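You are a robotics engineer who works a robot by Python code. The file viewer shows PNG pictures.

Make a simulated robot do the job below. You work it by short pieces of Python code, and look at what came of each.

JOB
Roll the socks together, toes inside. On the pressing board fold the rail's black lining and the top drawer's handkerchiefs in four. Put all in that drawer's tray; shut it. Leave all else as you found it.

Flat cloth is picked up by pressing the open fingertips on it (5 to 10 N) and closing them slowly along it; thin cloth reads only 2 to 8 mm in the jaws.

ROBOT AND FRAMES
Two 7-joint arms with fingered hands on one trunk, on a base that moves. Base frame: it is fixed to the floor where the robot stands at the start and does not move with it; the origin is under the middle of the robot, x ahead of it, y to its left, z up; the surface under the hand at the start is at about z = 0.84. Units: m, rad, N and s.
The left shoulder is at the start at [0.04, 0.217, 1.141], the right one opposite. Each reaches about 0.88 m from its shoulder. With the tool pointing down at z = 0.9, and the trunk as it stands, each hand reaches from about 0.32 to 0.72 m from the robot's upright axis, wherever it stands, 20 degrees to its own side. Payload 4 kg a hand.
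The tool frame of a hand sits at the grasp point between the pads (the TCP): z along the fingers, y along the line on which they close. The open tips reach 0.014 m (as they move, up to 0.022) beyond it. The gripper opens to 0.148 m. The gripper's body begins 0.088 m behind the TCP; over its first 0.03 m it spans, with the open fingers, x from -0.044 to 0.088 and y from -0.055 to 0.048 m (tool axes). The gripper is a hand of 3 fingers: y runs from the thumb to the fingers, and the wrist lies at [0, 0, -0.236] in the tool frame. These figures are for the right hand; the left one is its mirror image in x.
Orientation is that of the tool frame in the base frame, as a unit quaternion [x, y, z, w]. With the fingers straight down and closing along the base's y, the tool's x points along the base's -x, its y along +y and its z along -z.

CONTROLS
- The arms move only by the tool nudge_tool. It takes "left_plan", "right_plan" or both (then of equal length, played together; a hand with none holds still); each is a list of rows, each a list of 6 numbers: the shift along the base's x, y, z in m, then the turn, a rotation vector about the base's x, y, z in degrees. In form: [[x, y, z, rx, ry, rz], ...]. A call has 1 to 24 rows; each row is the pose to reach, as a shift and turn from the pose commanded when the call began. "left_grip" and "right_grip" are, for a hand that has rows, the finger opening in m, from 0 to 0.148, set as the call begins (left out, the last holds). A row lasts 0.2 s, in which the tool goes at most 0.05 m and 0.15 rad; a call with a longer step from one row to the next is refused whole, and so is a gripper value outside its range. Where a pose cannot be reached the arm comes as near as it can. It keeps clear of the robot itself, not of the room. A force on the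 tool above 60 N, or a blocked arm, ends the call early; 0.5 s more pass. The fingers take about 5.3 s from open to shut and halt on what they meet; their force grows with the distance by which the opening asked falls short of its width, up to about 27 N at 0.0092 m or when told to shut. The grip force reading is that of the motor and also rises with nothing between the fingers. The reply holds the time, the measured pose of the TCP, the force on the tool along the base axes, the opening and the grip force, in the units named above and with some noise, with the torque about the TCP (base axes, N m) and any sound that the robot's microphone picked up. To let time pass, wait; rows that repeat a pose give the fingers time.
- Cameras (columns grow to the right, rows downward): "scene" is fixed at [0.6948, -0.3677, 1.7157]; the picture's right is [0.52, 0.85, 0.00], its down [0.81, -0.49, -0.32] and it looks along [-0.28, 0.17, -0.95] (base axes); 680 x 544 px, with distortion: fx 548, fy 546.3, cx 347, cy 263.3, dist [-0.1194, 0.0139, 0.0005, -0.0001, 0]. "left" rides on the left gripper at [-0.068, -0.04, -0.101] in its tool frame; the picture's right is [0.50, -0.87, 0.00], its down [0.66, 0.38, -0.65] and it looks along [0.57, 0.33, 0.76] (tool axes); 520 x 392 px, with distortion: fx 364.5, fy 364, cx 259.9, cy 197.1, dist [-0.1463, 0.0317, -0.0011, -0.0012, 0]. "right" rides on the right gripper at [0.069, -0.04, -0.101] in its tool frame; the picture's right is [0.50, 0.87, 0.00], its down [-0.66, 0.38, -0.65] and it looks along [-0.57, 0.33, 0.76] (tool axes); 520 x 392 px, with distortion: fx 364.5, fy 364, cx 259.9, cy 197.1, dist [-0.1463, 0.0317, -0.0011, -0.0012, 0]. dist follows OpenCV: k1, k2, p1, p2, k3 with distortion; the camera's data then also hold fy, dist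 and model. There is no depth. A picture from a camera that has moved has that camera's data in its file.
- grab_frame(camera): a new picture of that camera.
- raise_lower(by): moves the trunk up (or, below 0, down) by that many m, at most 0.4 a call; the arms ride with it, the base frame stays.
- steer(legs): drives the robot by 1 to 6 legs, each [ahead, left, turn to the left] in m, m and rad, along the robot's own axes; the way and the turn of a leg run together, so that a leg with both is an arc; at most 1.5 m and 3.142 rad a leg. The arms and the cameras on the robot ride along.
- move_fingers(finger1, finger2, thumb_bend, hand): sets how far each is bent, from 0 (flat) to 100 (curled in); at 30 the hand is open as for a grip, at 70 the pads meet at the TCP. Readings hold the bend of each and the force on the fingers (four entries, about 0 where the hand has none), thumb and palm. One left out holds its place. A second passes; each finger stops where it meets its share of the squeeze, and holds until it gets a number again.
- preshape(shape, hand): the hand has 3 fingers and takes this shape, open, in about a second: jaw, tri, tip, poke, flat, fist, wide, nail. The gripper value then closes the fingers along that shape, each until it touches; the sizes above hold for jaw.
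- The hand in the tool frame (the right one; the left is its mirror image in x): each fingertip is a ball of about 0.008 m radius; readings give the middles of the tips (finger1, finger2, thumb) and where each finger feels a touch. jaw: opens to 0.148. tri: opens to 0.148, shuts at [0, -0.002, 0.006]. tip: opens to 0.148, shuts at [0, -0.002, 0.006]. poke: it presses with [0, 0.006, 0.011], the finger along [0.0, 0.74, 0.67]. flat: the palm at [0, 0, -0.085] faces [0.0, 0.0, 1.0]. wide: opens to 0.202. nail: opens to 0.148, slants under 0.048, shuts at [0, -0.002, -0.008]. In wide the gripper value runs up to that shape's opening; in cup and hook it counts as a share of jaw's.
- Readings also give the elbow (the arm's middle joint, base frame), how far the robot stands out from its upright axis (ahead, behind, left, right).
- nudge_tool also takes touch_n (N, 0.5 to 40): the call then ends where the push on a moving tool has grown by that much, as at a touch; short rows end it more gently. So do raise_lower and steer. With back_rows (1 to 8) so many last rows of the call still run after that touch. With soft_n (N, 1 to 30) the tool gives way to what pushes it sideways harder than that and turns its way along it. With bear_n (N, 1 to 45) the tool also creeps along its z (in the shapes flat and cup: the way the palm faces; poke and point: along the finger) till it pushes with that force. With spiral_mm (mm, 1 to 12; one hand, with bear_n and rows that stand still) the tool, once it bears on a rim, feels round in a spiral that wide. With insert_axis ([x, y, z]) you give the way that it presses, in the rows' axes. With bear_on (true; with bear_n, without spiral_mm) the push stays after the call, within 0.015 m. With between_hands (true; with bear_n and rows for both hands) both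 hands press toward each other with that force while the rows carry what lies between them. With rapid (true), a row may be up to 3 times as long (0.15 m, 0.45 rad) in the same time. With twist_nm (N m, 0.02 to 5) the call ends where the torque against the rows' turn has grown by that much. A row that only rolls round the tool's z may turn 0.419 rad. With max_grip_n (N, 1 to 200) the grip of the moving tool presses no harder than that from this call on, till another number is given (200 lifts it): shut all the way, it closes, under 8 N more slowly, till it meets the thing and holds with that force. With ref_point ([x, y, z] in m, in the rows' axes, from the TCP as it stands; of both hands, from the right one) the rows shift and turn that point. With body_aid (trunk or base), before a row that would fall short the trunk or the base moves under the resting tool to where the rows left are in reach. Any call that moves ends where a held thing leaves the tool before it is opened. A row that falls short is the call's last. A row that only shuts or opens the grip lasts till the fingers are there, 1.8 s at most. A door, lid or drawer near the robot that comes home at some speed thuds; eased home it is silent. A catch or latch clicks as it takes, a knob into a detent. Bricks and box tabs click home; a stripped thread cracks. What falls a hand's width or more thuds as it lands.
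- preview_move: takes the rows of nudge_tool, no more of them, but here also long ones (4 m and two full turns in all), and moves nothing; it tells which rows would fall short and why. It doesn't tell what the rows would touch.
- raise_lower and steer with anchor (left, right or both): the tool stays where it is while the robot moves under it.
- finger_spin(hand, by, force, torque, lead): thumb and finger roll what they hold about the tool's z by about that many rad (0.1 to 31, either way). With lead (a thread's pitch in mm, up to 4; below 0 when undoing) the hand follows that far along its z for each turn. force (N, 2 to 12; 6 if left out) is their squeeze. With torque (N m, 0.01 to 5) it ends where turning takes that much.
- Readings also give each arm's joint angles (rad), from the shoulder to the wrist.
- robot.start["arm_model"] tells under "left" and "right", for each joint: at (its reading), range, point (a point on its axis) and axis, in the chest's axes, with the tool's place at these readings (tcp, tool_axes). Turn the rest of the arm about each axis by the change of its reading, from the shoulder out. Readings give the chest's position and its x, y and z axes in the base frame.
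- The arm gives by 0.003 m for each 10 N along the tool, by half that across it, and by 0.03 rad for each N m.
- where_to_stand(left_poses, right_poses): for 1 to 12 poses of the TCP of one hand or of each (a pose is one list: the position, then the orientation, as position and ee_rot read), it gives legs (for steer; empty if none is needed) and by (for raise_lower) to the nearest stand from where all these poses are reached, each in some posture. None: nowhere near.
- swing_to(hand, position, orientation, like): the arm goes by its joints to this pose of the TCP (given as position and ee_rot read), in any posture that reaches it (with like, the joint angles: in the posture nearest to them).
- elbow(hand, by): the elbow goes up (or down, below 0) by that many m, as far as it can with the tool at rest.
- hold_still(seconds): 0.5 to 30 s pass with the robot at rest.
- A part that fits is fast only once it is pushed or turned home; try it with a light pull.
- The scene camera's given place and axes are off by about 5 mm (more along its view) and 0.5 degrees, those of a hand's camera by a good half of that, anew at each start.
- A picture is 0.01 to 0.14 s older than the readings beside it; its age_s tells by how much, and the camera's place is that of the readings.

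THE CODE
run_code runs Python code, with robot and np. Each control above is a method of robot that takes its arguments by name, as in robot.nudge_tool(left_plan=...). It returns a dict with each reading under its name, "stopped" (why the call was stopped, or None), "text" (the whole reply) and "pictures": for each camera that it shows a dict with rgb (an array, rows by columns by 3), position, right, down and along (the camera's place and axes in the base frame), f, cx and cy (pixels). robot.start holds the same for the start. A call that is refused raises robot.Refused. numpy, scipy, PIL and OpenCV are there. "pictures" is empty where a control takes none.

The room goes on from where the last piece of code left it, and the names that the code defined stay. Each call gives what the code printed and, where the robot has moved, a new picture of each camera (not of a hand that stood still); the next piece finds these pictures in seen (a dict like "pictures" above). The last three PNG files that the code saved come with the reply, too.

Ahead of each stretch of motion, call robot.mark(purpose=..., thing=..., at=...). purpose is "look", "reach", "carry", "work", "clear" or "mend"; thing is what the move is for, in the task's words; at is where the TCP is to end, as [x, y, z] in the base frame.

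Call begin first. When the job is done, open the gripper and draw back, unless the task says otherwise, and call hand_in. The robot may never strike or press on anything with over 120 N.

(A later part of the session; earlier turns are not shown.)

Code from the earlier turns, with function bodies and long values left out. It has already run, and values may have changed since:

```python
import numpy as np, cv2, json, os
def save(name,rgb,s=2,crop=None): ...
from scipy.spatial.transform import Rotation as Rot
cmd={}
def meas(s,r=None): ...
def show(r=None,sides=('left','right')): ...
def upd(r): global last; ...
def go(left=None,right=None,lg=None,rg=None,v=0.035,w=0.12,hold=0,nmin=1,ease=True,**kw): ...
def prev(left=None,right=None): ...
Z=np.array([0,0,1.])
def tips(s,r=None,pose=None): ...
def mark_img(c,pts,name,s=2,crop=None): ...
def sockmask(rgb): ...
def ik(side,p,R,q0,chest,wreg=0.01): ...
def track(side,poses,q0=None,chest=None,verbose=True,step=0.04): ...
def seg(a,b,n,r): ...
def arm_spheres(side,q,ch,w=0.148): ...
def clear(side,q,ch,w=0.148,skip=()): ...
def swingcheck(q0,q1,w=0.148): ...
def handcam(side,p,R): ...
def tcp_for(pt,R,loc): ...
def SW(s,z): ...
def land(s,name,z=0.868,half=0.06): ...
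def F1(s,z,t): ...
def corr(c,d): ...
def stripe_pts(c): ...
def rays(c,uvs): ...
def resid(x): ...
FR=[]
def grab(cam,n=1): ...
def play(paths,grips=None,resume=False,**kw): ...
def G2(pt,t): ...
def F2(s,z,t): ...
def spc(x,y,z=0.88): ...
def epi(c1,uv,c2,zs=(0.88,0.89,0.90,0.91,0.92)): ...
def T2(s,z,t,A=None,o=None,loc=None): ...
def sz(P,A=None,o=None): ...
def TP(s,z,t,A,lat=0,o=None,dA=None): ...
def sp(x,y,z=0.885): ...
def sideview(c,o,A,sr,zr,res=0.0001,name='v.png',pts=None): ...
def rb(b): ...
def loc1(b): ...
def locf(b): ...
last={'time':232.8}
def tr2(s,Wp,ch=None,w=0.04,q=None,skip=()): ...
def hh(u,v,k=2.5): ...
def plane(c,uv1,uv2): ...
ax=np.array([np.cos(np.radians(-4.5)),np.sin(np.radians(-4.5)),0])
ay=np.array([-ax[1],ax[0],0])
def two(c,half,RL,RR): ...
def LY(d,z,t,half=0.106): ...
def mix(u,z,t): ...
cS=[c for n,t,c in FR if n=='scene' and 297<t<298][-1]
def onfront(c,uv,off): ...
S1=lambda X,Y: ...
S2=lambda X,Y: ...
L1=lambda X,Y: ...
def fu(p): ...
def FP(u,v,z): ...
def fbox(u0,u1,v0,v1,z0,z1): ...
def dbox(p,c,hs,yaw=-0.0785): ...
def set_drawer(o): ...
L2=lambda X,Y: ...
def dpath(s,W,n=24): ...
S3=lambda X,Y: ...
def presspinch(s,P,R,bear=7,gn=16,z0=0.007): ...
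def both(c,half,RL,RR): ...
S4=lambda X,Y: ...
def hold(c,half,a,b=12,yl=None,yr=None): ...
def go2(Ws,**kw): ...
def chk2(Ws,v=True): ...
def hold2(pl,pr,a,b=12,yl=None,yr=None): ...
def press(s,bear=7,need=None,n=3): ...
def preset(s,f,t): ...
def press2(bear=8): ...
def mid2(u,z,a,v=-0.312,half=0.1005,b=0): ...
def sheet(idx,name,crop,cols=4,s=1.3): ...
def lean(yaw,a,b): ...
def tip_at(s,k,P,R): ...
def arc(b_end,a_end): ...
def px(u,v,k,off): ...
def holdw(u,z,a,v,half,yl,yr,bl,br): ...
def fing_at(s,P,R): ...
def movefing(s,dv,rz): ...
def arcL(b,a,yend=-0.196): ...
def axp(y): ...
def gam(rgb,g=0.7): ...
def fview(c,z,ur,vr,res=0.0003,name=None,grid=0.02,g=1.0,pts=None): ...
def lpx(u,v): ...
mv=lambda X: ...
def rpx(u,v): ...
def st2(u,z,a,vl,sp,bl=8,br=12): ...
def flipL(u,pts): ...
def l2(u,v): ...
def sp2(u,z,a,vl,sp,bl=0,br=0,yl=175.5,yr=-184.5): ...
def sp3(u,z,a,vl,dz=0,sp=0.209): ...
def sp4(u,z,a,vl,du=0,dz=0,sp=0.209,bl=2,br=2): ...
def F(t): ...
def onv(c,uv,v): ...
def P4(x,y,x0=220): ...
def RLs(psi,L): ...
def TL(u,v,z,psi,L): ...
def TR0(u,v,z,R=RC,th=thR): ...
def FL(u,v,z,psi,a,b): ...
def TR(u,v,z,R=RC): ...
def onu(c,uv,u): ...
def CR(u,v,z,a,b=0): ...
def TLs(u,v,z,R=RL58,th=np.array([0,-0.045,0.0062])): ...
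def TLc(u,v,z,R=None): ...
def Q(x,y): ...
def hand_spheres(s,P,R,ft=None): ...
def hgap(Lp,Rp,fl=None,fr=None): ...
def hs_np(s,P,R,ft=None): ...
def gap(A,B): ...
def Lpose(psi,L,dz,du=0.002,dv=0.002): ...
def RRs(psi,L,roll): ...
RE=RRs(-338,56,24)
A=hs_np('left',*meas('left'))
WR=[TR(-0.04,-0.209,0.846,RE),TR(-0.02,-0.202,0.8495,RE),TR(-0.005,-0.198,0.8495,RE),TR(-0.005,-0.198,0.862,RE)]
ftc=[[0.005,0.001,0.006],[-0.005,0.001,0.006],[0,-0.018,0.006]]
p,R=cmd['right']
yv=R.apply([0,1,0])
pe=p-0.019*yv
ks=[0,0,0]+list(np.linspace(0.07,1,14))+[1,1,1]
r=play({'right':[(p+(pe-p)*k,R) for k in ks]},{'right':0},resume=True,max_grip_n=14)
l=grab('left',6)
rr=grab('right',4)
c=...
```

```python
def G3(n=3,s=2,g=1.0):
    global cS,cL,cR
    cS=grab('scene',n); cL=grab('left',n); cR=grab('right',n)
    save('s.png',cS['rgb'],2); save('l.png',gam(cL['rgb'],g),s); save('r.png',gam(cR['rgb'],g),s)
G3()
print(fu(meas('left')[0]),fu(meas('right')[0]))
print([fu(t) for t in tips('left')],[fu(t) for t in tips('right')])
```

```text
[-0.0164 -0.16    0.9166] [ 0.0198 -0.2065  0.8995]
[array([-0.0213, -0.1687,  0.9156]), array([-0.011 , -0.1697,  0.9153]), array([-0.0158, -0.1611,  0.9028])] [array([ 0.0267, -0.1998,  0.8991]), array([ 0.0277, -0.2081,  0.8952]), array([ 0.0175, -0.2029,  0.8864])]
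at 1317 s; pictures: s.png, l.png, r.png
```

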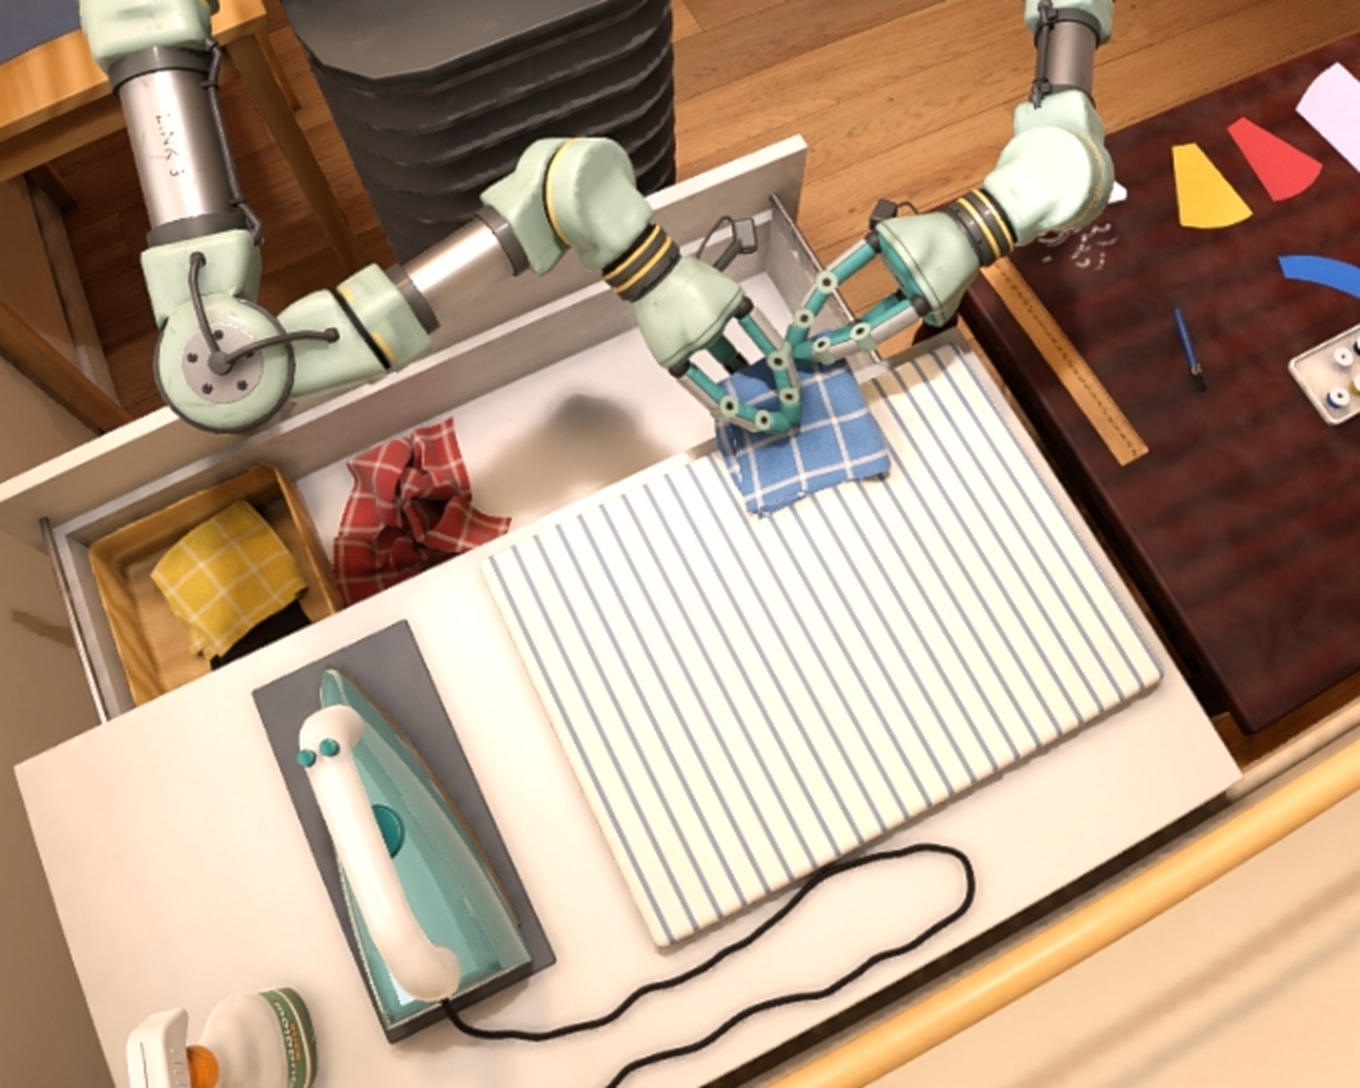

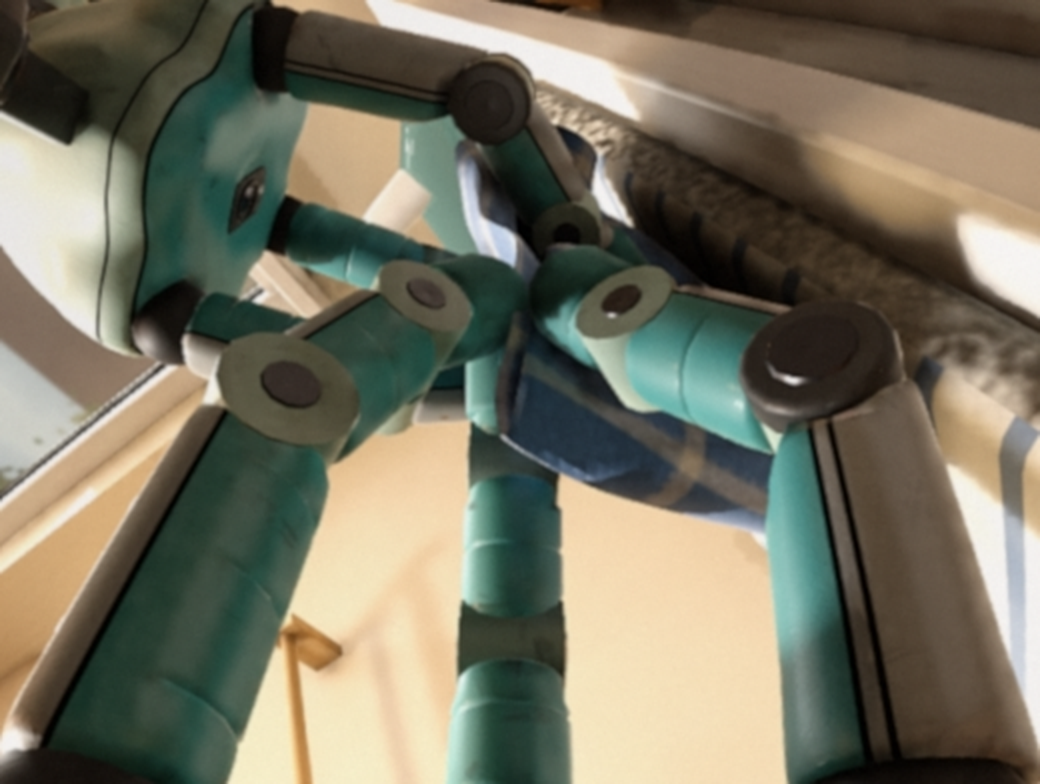

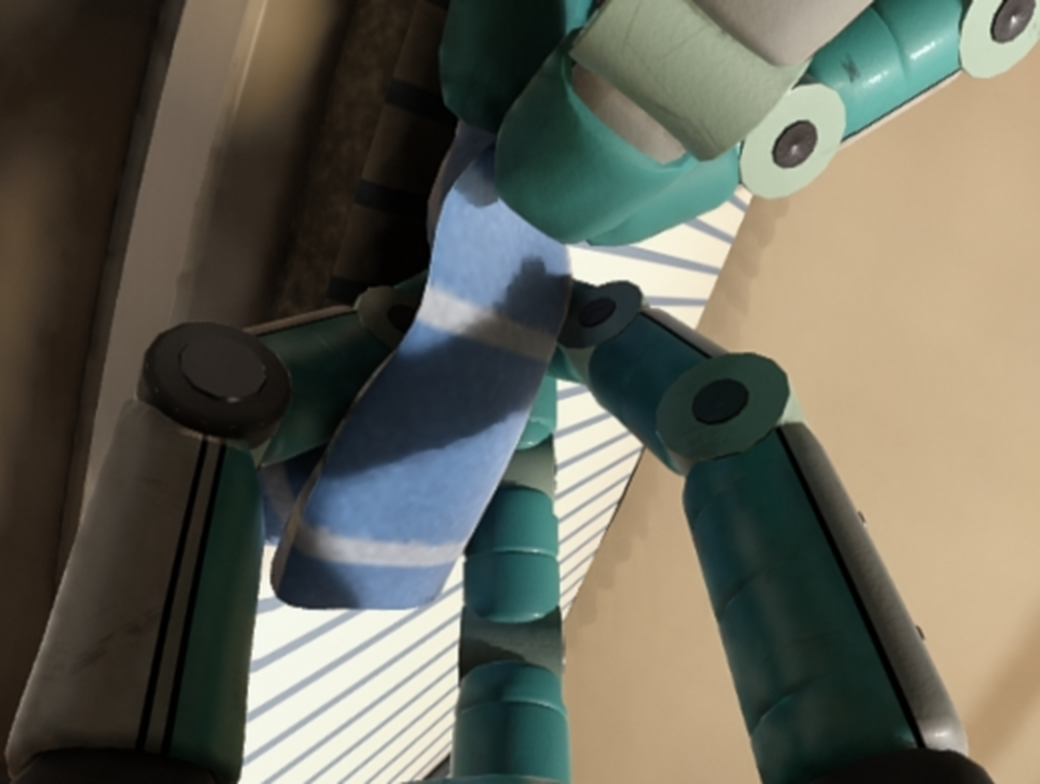

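```python
print(gap(hs_np('left',*meas('left')),hs_np('right',*meas('right'))))
robot.mark(purpose='clear',thing='blue handkerchief',at=[0.36,0.085,0.98])
upd(robot.move_fingers(finger1=68,finger2=68,thumb_bend=60,hand='left')); print(last['left_bend'])
print([fu(t) for t in tips('left')])
print(gap(hs_np('left',*meas('left')),hs_np('right',*meas('right'))))
pL,RL=cmd['left']
W=[(pL+ay*0.03-ax*0.008+Z*0.002,RL),(pL+ay*0.075-ax*0.012+Z*0.015,RLs(262,60))]
tr2('left',W,w=0.02)
prev(left=W)
G3()
```

```text
(0.01, 'f1', 'f0')
[68.0, 68.0, 60.0]
[array([-0.0261, -0.1682,  0.9199]), array([-0.0062, -0.1679,  0.9203]), array([-0.0161, -0.1572,  0.8906])]
(0.0083, 'f1', 'f0')
[ 0.37 -0.03  0.93] err 0.000 0.0 q [ 0.8   0.94 -1.02  1.65 -1.11  1.1   1.44] elb [0.14 0.35 1.04] wr [0.38 0.19 1.01]
       [('board', 0.042), ('top', 0.048), ('dleft', 0.127)]
[0.37 0.02 0.94] err 0.000 0.0 q [ 0.97  1.   -1.11  1.61 -1.25  1.33  1.41] elb [0.15 0.36 1.08] wr [0.4  0.22 1.06]
       [('board', 0.057), ('top', 0.068), ('dleft', 0.147)]
every row is in reach
left fingertips at the last pose, as now bent (base frame): [[0.356, 0.011, 0.934], [0.375, 0.008, 0.934], [0.368, 0.025, 0.906]]
at 1319 s; pictures: scene, left, s.png, l.png, r.png
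```

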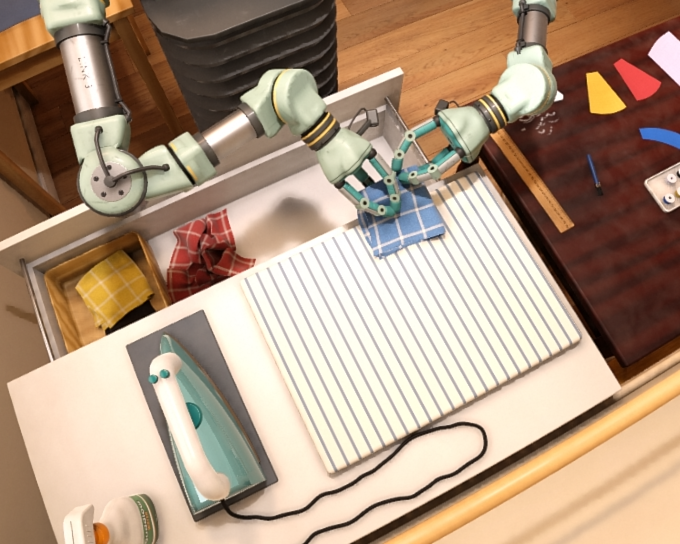

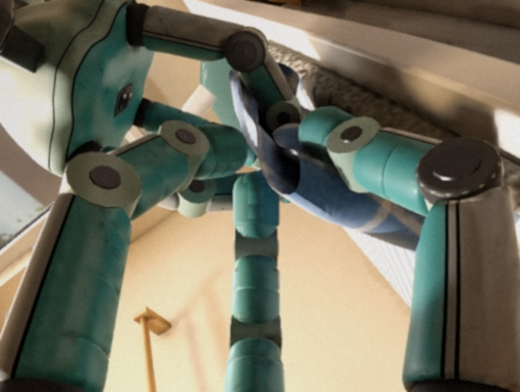

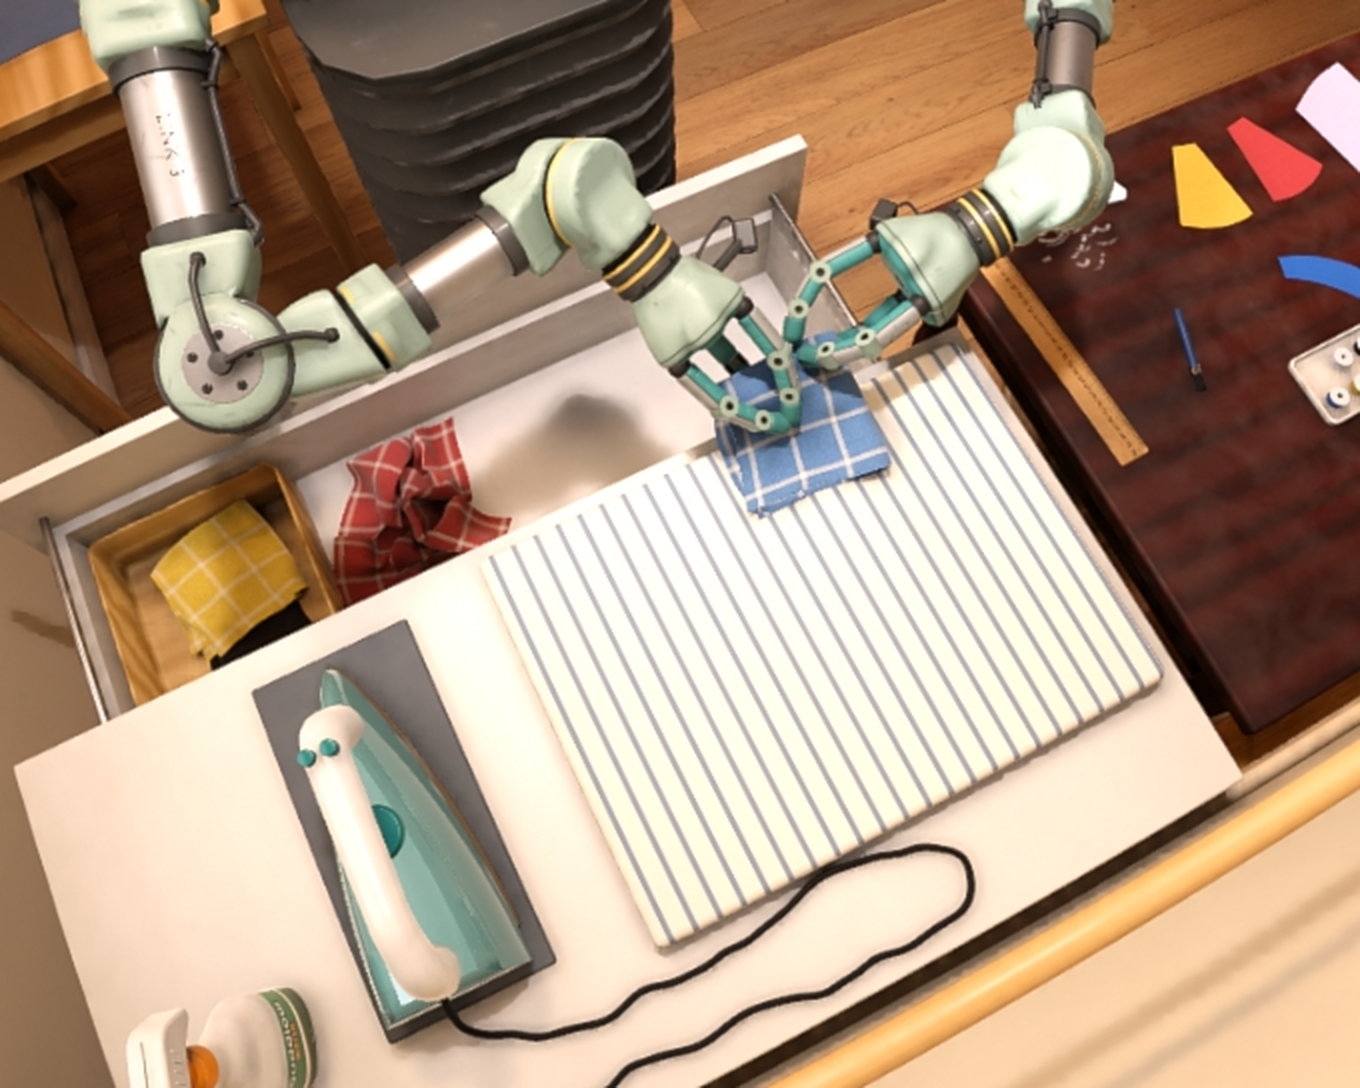

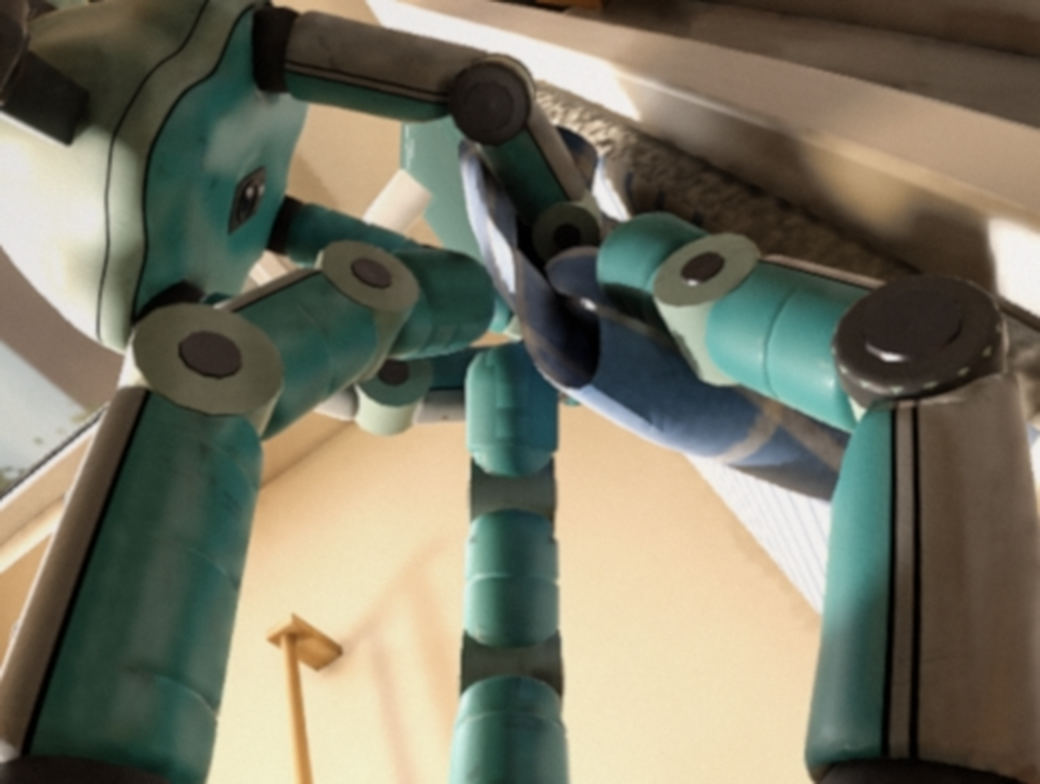

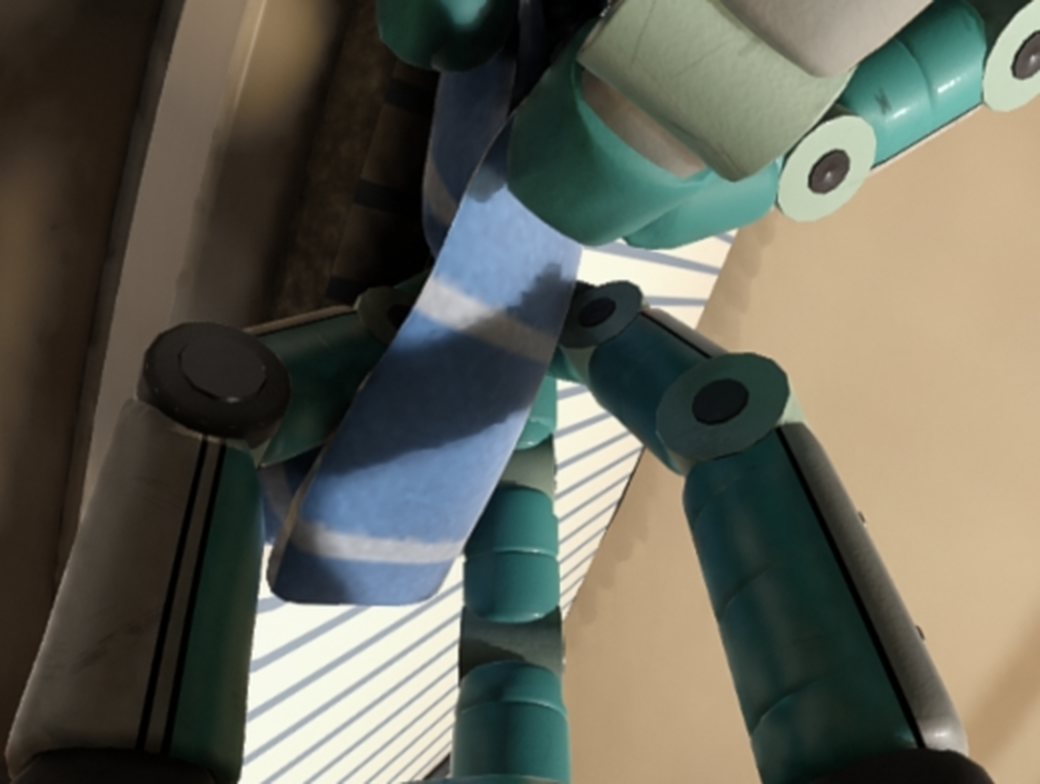

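```python
W=[(pL+ay*0.03-ax*0.008-Z*0.002,RL),(pL+ay*0.075-ax*0.012+Z*0.008,RLs(266,64)),(pL+ay*0.12-ax*0.012+Z*0.02,RLs(262,60))]
tr2('left',W,w=0.02)
go(left=W,v=0.02,resume=True)
pR,RR=cmd['right']
robot.mark(purpose='carry',thing='blue handkerchief',at=list(pR+Z*0.045))
W=[(pR+Z*0.045+ax*0.008,RRs(-342,50,20))]
tr2('right',W,w=0)
go(right=W,v=0.012,resume=True)
show(); G3()
```

```text
[ 0.37 -0.03  0.92] err 0.000 0.0 q [ 0.79  0.94 -1.03  1.65 -1.11  1.1   1.43] elb [0.14 0.34 1.04] wr [0.38 0.19 1.  ]
       [('board', 0.04), ('top', 0.044), ('dleft', 0.123)]
[0.37 0.02 0.93] err 0.000 0.0 q [ 0.88  1.02 -1.06  1.63 -1.17  1.24  1.41] elb [0.14 0.36 1.07] wr [0.38 0.23 1.03]
       [('board', 0.051), ('top', 0.059), ('dleft', 0.136)]
[0.37 0.06 0.94] err 0.000 0.0 q [ 0.97  1.06 -1.1   1.53 -1.23  1.45  1.28] elb [0.14 0.37 1.09] wr [0.4  0.26 1.06]
       [('board', 0.068), ('top', 0.073), ('dleft', 0.158)]
[ 0.41 -0.11  0.95] err 0.000 0.0 q [ 1.26  0.26 -1.55  2.04  0.97 -1.77  2.28] elb [ 0.25 -0.44  1.08] wr [ 0.24 -0.16  1.1 ]
       [('board', 0.065), ('top', 0.085), ('iron', 0.147)]
t 1322.4 stopped None
left p [0.3704 0.0621 0.9371] z [-0.12 -0.86 -0.5 ] y [-0.08 -0.49  0.87] F [0.9, -0.6, 1.5] w 0.0191 gf 0.1 ff [0.0, 0.1, 0.0, 0.1, 0.1, 0.1] 
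    q [0.96, 1.063, -1.094, 1.539, -1.229, 1.449, 1.258] elb [0.138, 0.369, 1.089]
right p [ 0.4135 -0.1084  0.9441] z [ 0.73  0.23 -0.64] y [ 0.68 -0.14  0.72] F [1.1, -0.5, 2.4] w 0.0 gf 13.6 ff [0.0, 0.0, 0.0, 0.0, 0.0, 0.1] 
    q [1.243, 0.251, -1.531, 2.051, 0.977, -1.813, 2.285] elb [0.243, -0.443, 1.077]
at 1323 s; pictures: scene, right, left, s.png, l.png, r.png
```

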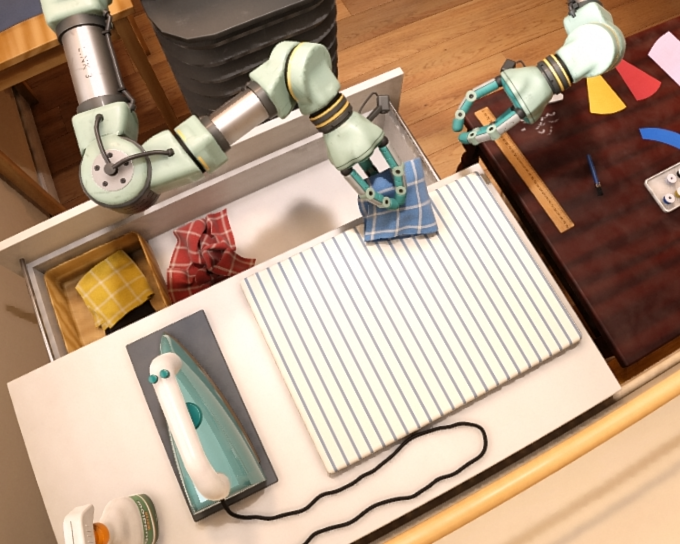

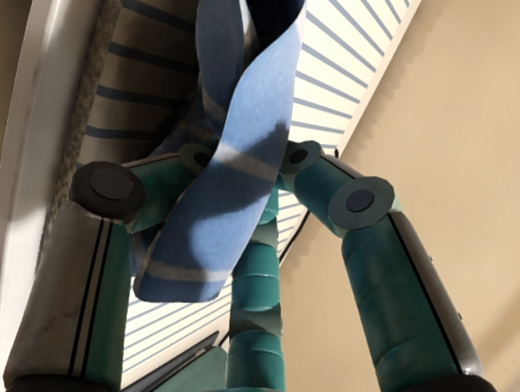

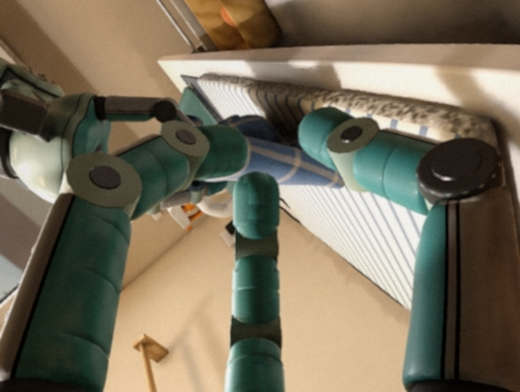

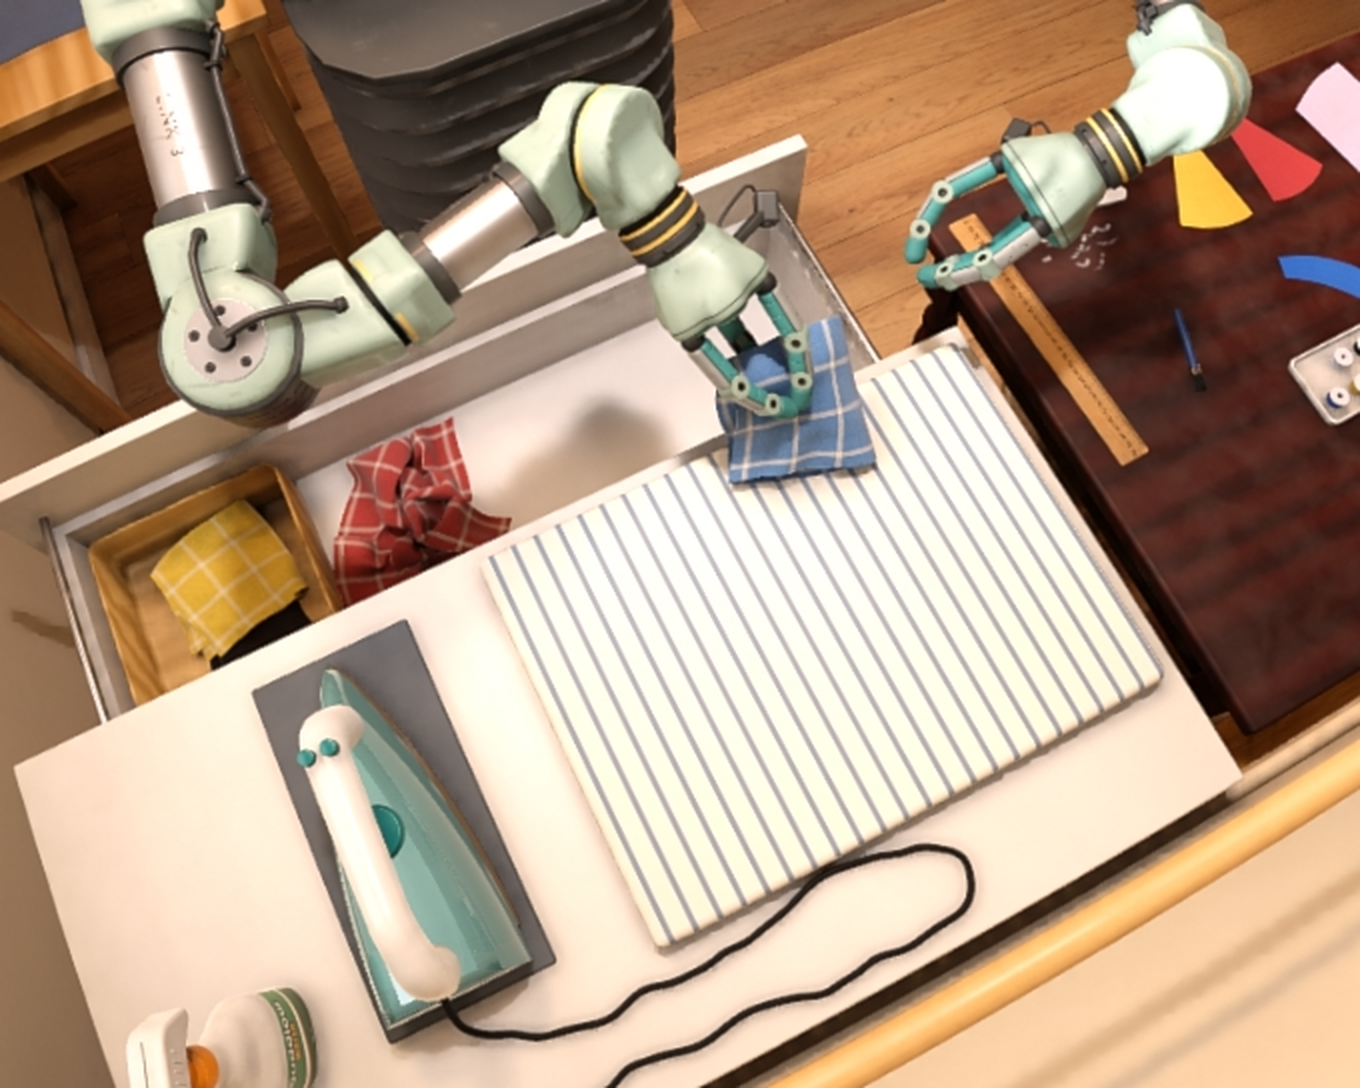

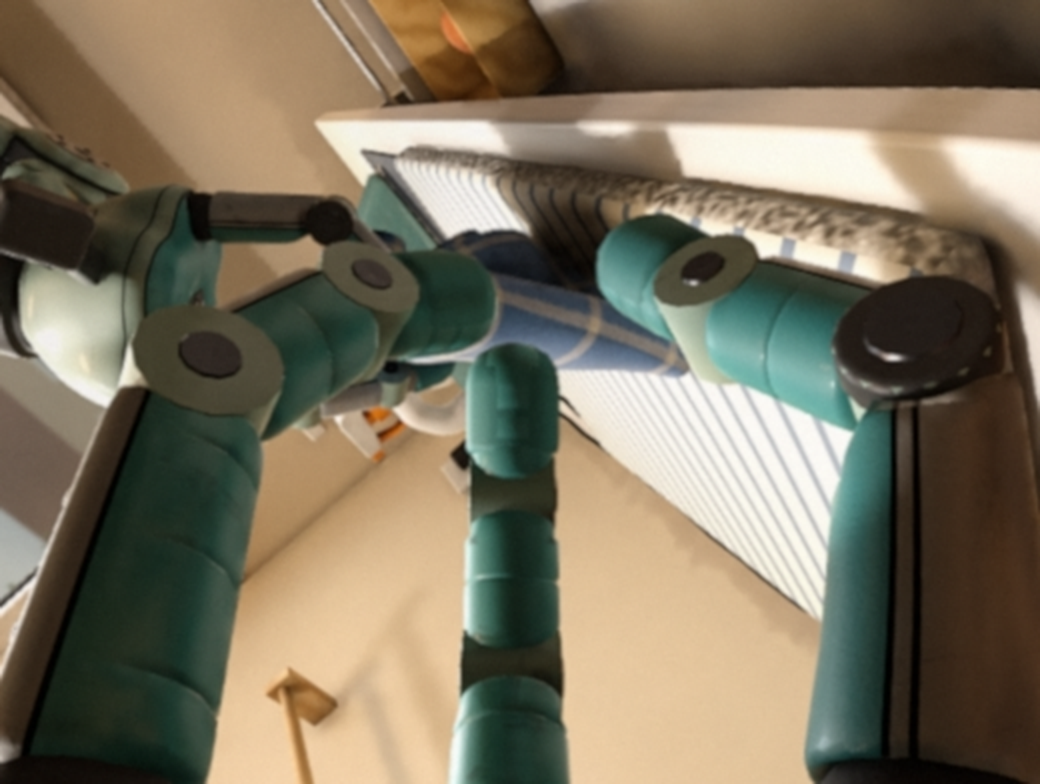

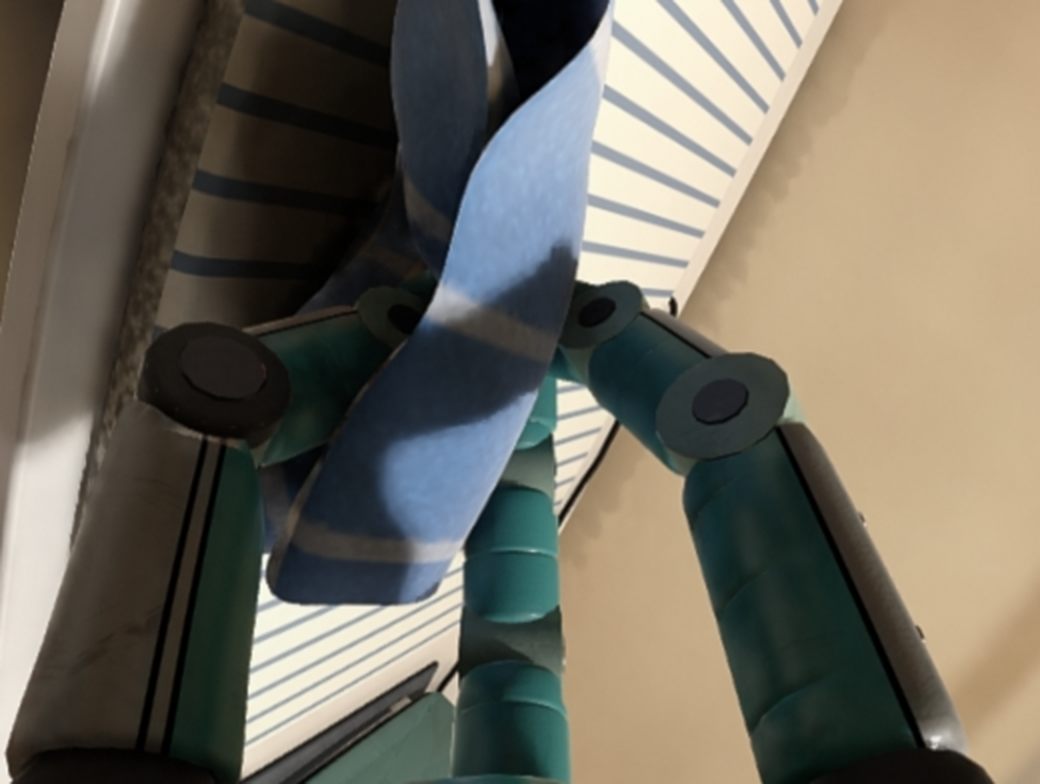

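```python
def RB(a,k=1.0):
    # RE pitched about the v axis so that its pitch is a; k<1 eases the sideways lean
    R=Rot.from_rotvec(ay*np.radians(53-a))*RE
    return R
for a in (53,30,15,0):
    M=RB(a).as_matrix(); print(a,[ (np.array([M[:,i]@ax,M[:,i]@ay,M[2,i]])).round(2) for i in range(3)])
M=meas('right')[1].as_matrix(); print([ (np.array([M[:,i]@ax,M[:,i]@ay,M[2,i]])).round(2) for i in range(3)])
def CB(u,v,z,a): return (FP(u,v,z),RB(a))
VB=-0.73
W=[CB(0.03,-0.225,0.985,38),CB(0.005,-0.30,1.005,30),CB(-0.07,-0.50,1.0,22),CB(-0.11,-0.69,0.94,17),CB(-0.10,VB,0.86,18),CB(-0.078,VB,0.80,20),CB(-0.072,VB,0.765,20),CB(-0.09,VB,0.745,18),CB(-0.115,VB,0.72,15),CB(-0.135,VB,0.70,12),CB(-0.145,VB,0.69,10)]
tr2('right',W,w=0)
prev(right=W)
```

```text
53 [array([-0.2 ,  0.92,  0.34]), array([ 0.64, -0.14,  0.76]), array([ 0.74,  0.37, -0.56])]
30 [array([-0.06,  0.92,  0.39]), array([ 0.88, -0.14,  0.45]), array([ 0.46,  0.37, -0.8 ])]
15 [array([0.05, 0.92, 0.39]), array([ 0.97, -0.14,  0.2 ]), array([ 0.24,  0.37, -0.9 ])]
0 [array([0.15, 0.92, 0.37]), array([ 0.99, -0.14, -0.05]), array([-0.  ,  0.37, -0.93])]
[array([-0.16,  0.95,  0.26]), array([ 0.69, -0.08,  0.72]), array([ 0.71,  0.29, -0.64])]
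[ 0.41 -0.13  0.98] err 0.000 0.0 q [ 1.33  0.35 -1.4   2.04  1.24 -1.65  2.16] elb [ 0.24 -0.48  1.11] wr [ 0.27 -0.2   1.16]
       [('board', 0.106), ('top', 0.126), ('iron', 0.169)]
[ 0.38 -0.2   1.  ] err 0.000 0.0 q [ 1.4   0.57 -1.34  2.15  1.51 -1.61  2.09] elb [ 0.21 -0.55  1.14] wr [ 0.27 -0.28  1.19]
       [('board', 0.127), ('top', 0.147), ('handle', 0.207)]
[ 0.29 -0.39  1.  ] err 0.000 0.0 q [ 1.31  1.2  -1.22  2.32  1.83 -1.42  1.6 ] elb [ 0.04 -0.69  1.16] wr [ 0.2  -0.47  1.2 ]
       [('wall', 0.118), ('iron', 0.133), ('board', 0.148)]
[ 0.24 -0.58  0.94] err 0.000 0.0 q [ 1.13  1.6  -1.29  1.99  2.13 -1.19  0.71] elb [-0.1  -0.72  1.19] wr [ 0.17 -0.66  1.15]
       [('wall', 0.083), ('top', 0.13), ('iron', 0.139)]
[ 0.25 -0.62  0.86] err 0.000 0.0 q [ 1.01  1.55 -1.41  1.78  2.12 -0.96  0.37] elb [-0.09 -0.72  1.18] wr [ 0.17 -0.7   1.07]
       [('wall', 0.084), ('top', 0.086), ('panel', 0.118)]
[ 0.27 -0.62  0.8 ] err 0.000 0.0 q [ 0.92  1.43 -1.45  1.65  2.1  -0.79  0.21] elb [-0.05 -0.71  1.15] wr [ 0.19 -0.7   1.01]
       [('top', 0.057), ('dright', 0.078), ('wall', 0.091)]
[ 0.27 -0.62  0.76] err 0.000 0.0 q [ 0.86  1.36 -1.46  1.56  2.13 -0.73  0.13] elb [-0.04 -0.71  1.13] wr [ 0.19 -0.7   0.97]
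       [('top', 0.051), ('dright', 0.058), ('trayR', 0.082)]
[ 0.26 -0.62  0.74] err 0.000 0.0 q [ 0.82  1.36 -1.48  1.55  2.13 -0.7   0.1 ] elb [-0.04 -0.71  1.12] wr [ 0.18 -0.7   0.95]
       [('dright', 0.052), ('trayR', 0.066), ('top', 0.069)]
[ 0.23 -0.62  0.72] err 0.000 0.0 q [ 0.78  1.35 -1.51  1.53  2.14 -0.68  0.08] elb [-0.04 -0.71  1.12] wr [ 0.17 -0.7   0.93]
       [('dright', 0.047), ('trayR', 0.048), ('panel', 0.064)]
[ 0.21 -0.62  0.7 ] err 0.000 0.0 q [ 0.75  1.33 -1.53  1.51  2.16 -0.69  0.07] elb [-0.04 -0.7   1.11] wr [ 0.16 -0.7   0.91]
       [('dright', 0.033), ('trayR', 0.039), ('trayF', 0.041)]
[ 0.2  -0.62  0.69] err 0.000 0.0 q [ 0.74  1.32 -1.54  1.5   2.17 -0.7   0.07] elb [-0.04 -0.7   1.11] wr [ 0.16 -0.7   0.91]
       [('dright', 0.028), ('trayF', 0.03), ('panel', 0.037)]
every row is in reach
right fingertips at the last pose, as now bent (base frame): [[0.206, -0.61, 0.684], [0.203, -0.619, 0.68], [0.19, -0.612, 0.682]]
at 1323 s; pictures: scene
```

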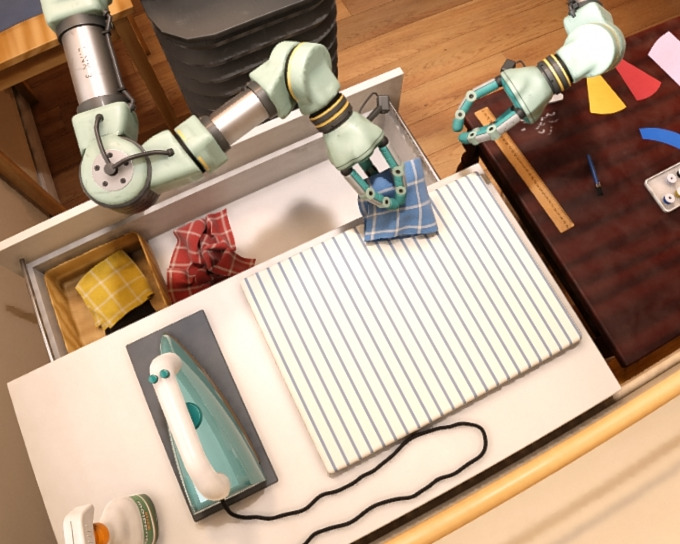

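```python
robot.mark(purpose='carry',thing='blue handkerchief',at=list(FP(-0.145,VB,0.69)))
go(right=[CB(0.034,-0.215,0.975,40),CB(0.028,-0.24,1.0,33)],v=0.018,resume=True)
show(sides=('right',)); G3()
```

```text
t 1324.3 stopped None
right p [ 0.4117 -0.1412  0.999 ] z [ 0.53  0.33 -0.78] y [ 0.85 -0.2   0.49] F [1.4, 0.5, 2.4] w 0.0 gf 13.9 ff [0.0, 0.1, 0.0, 0.0, 0.0, 0.0] 
    q [1.405, 0.389, -1.391, 2.03, 1.403, -1.628, 2.152] elb [0.242, -0.493, 1.141]
at 1324 s; pictures: scene, right, s.png, l.png, r.png
```

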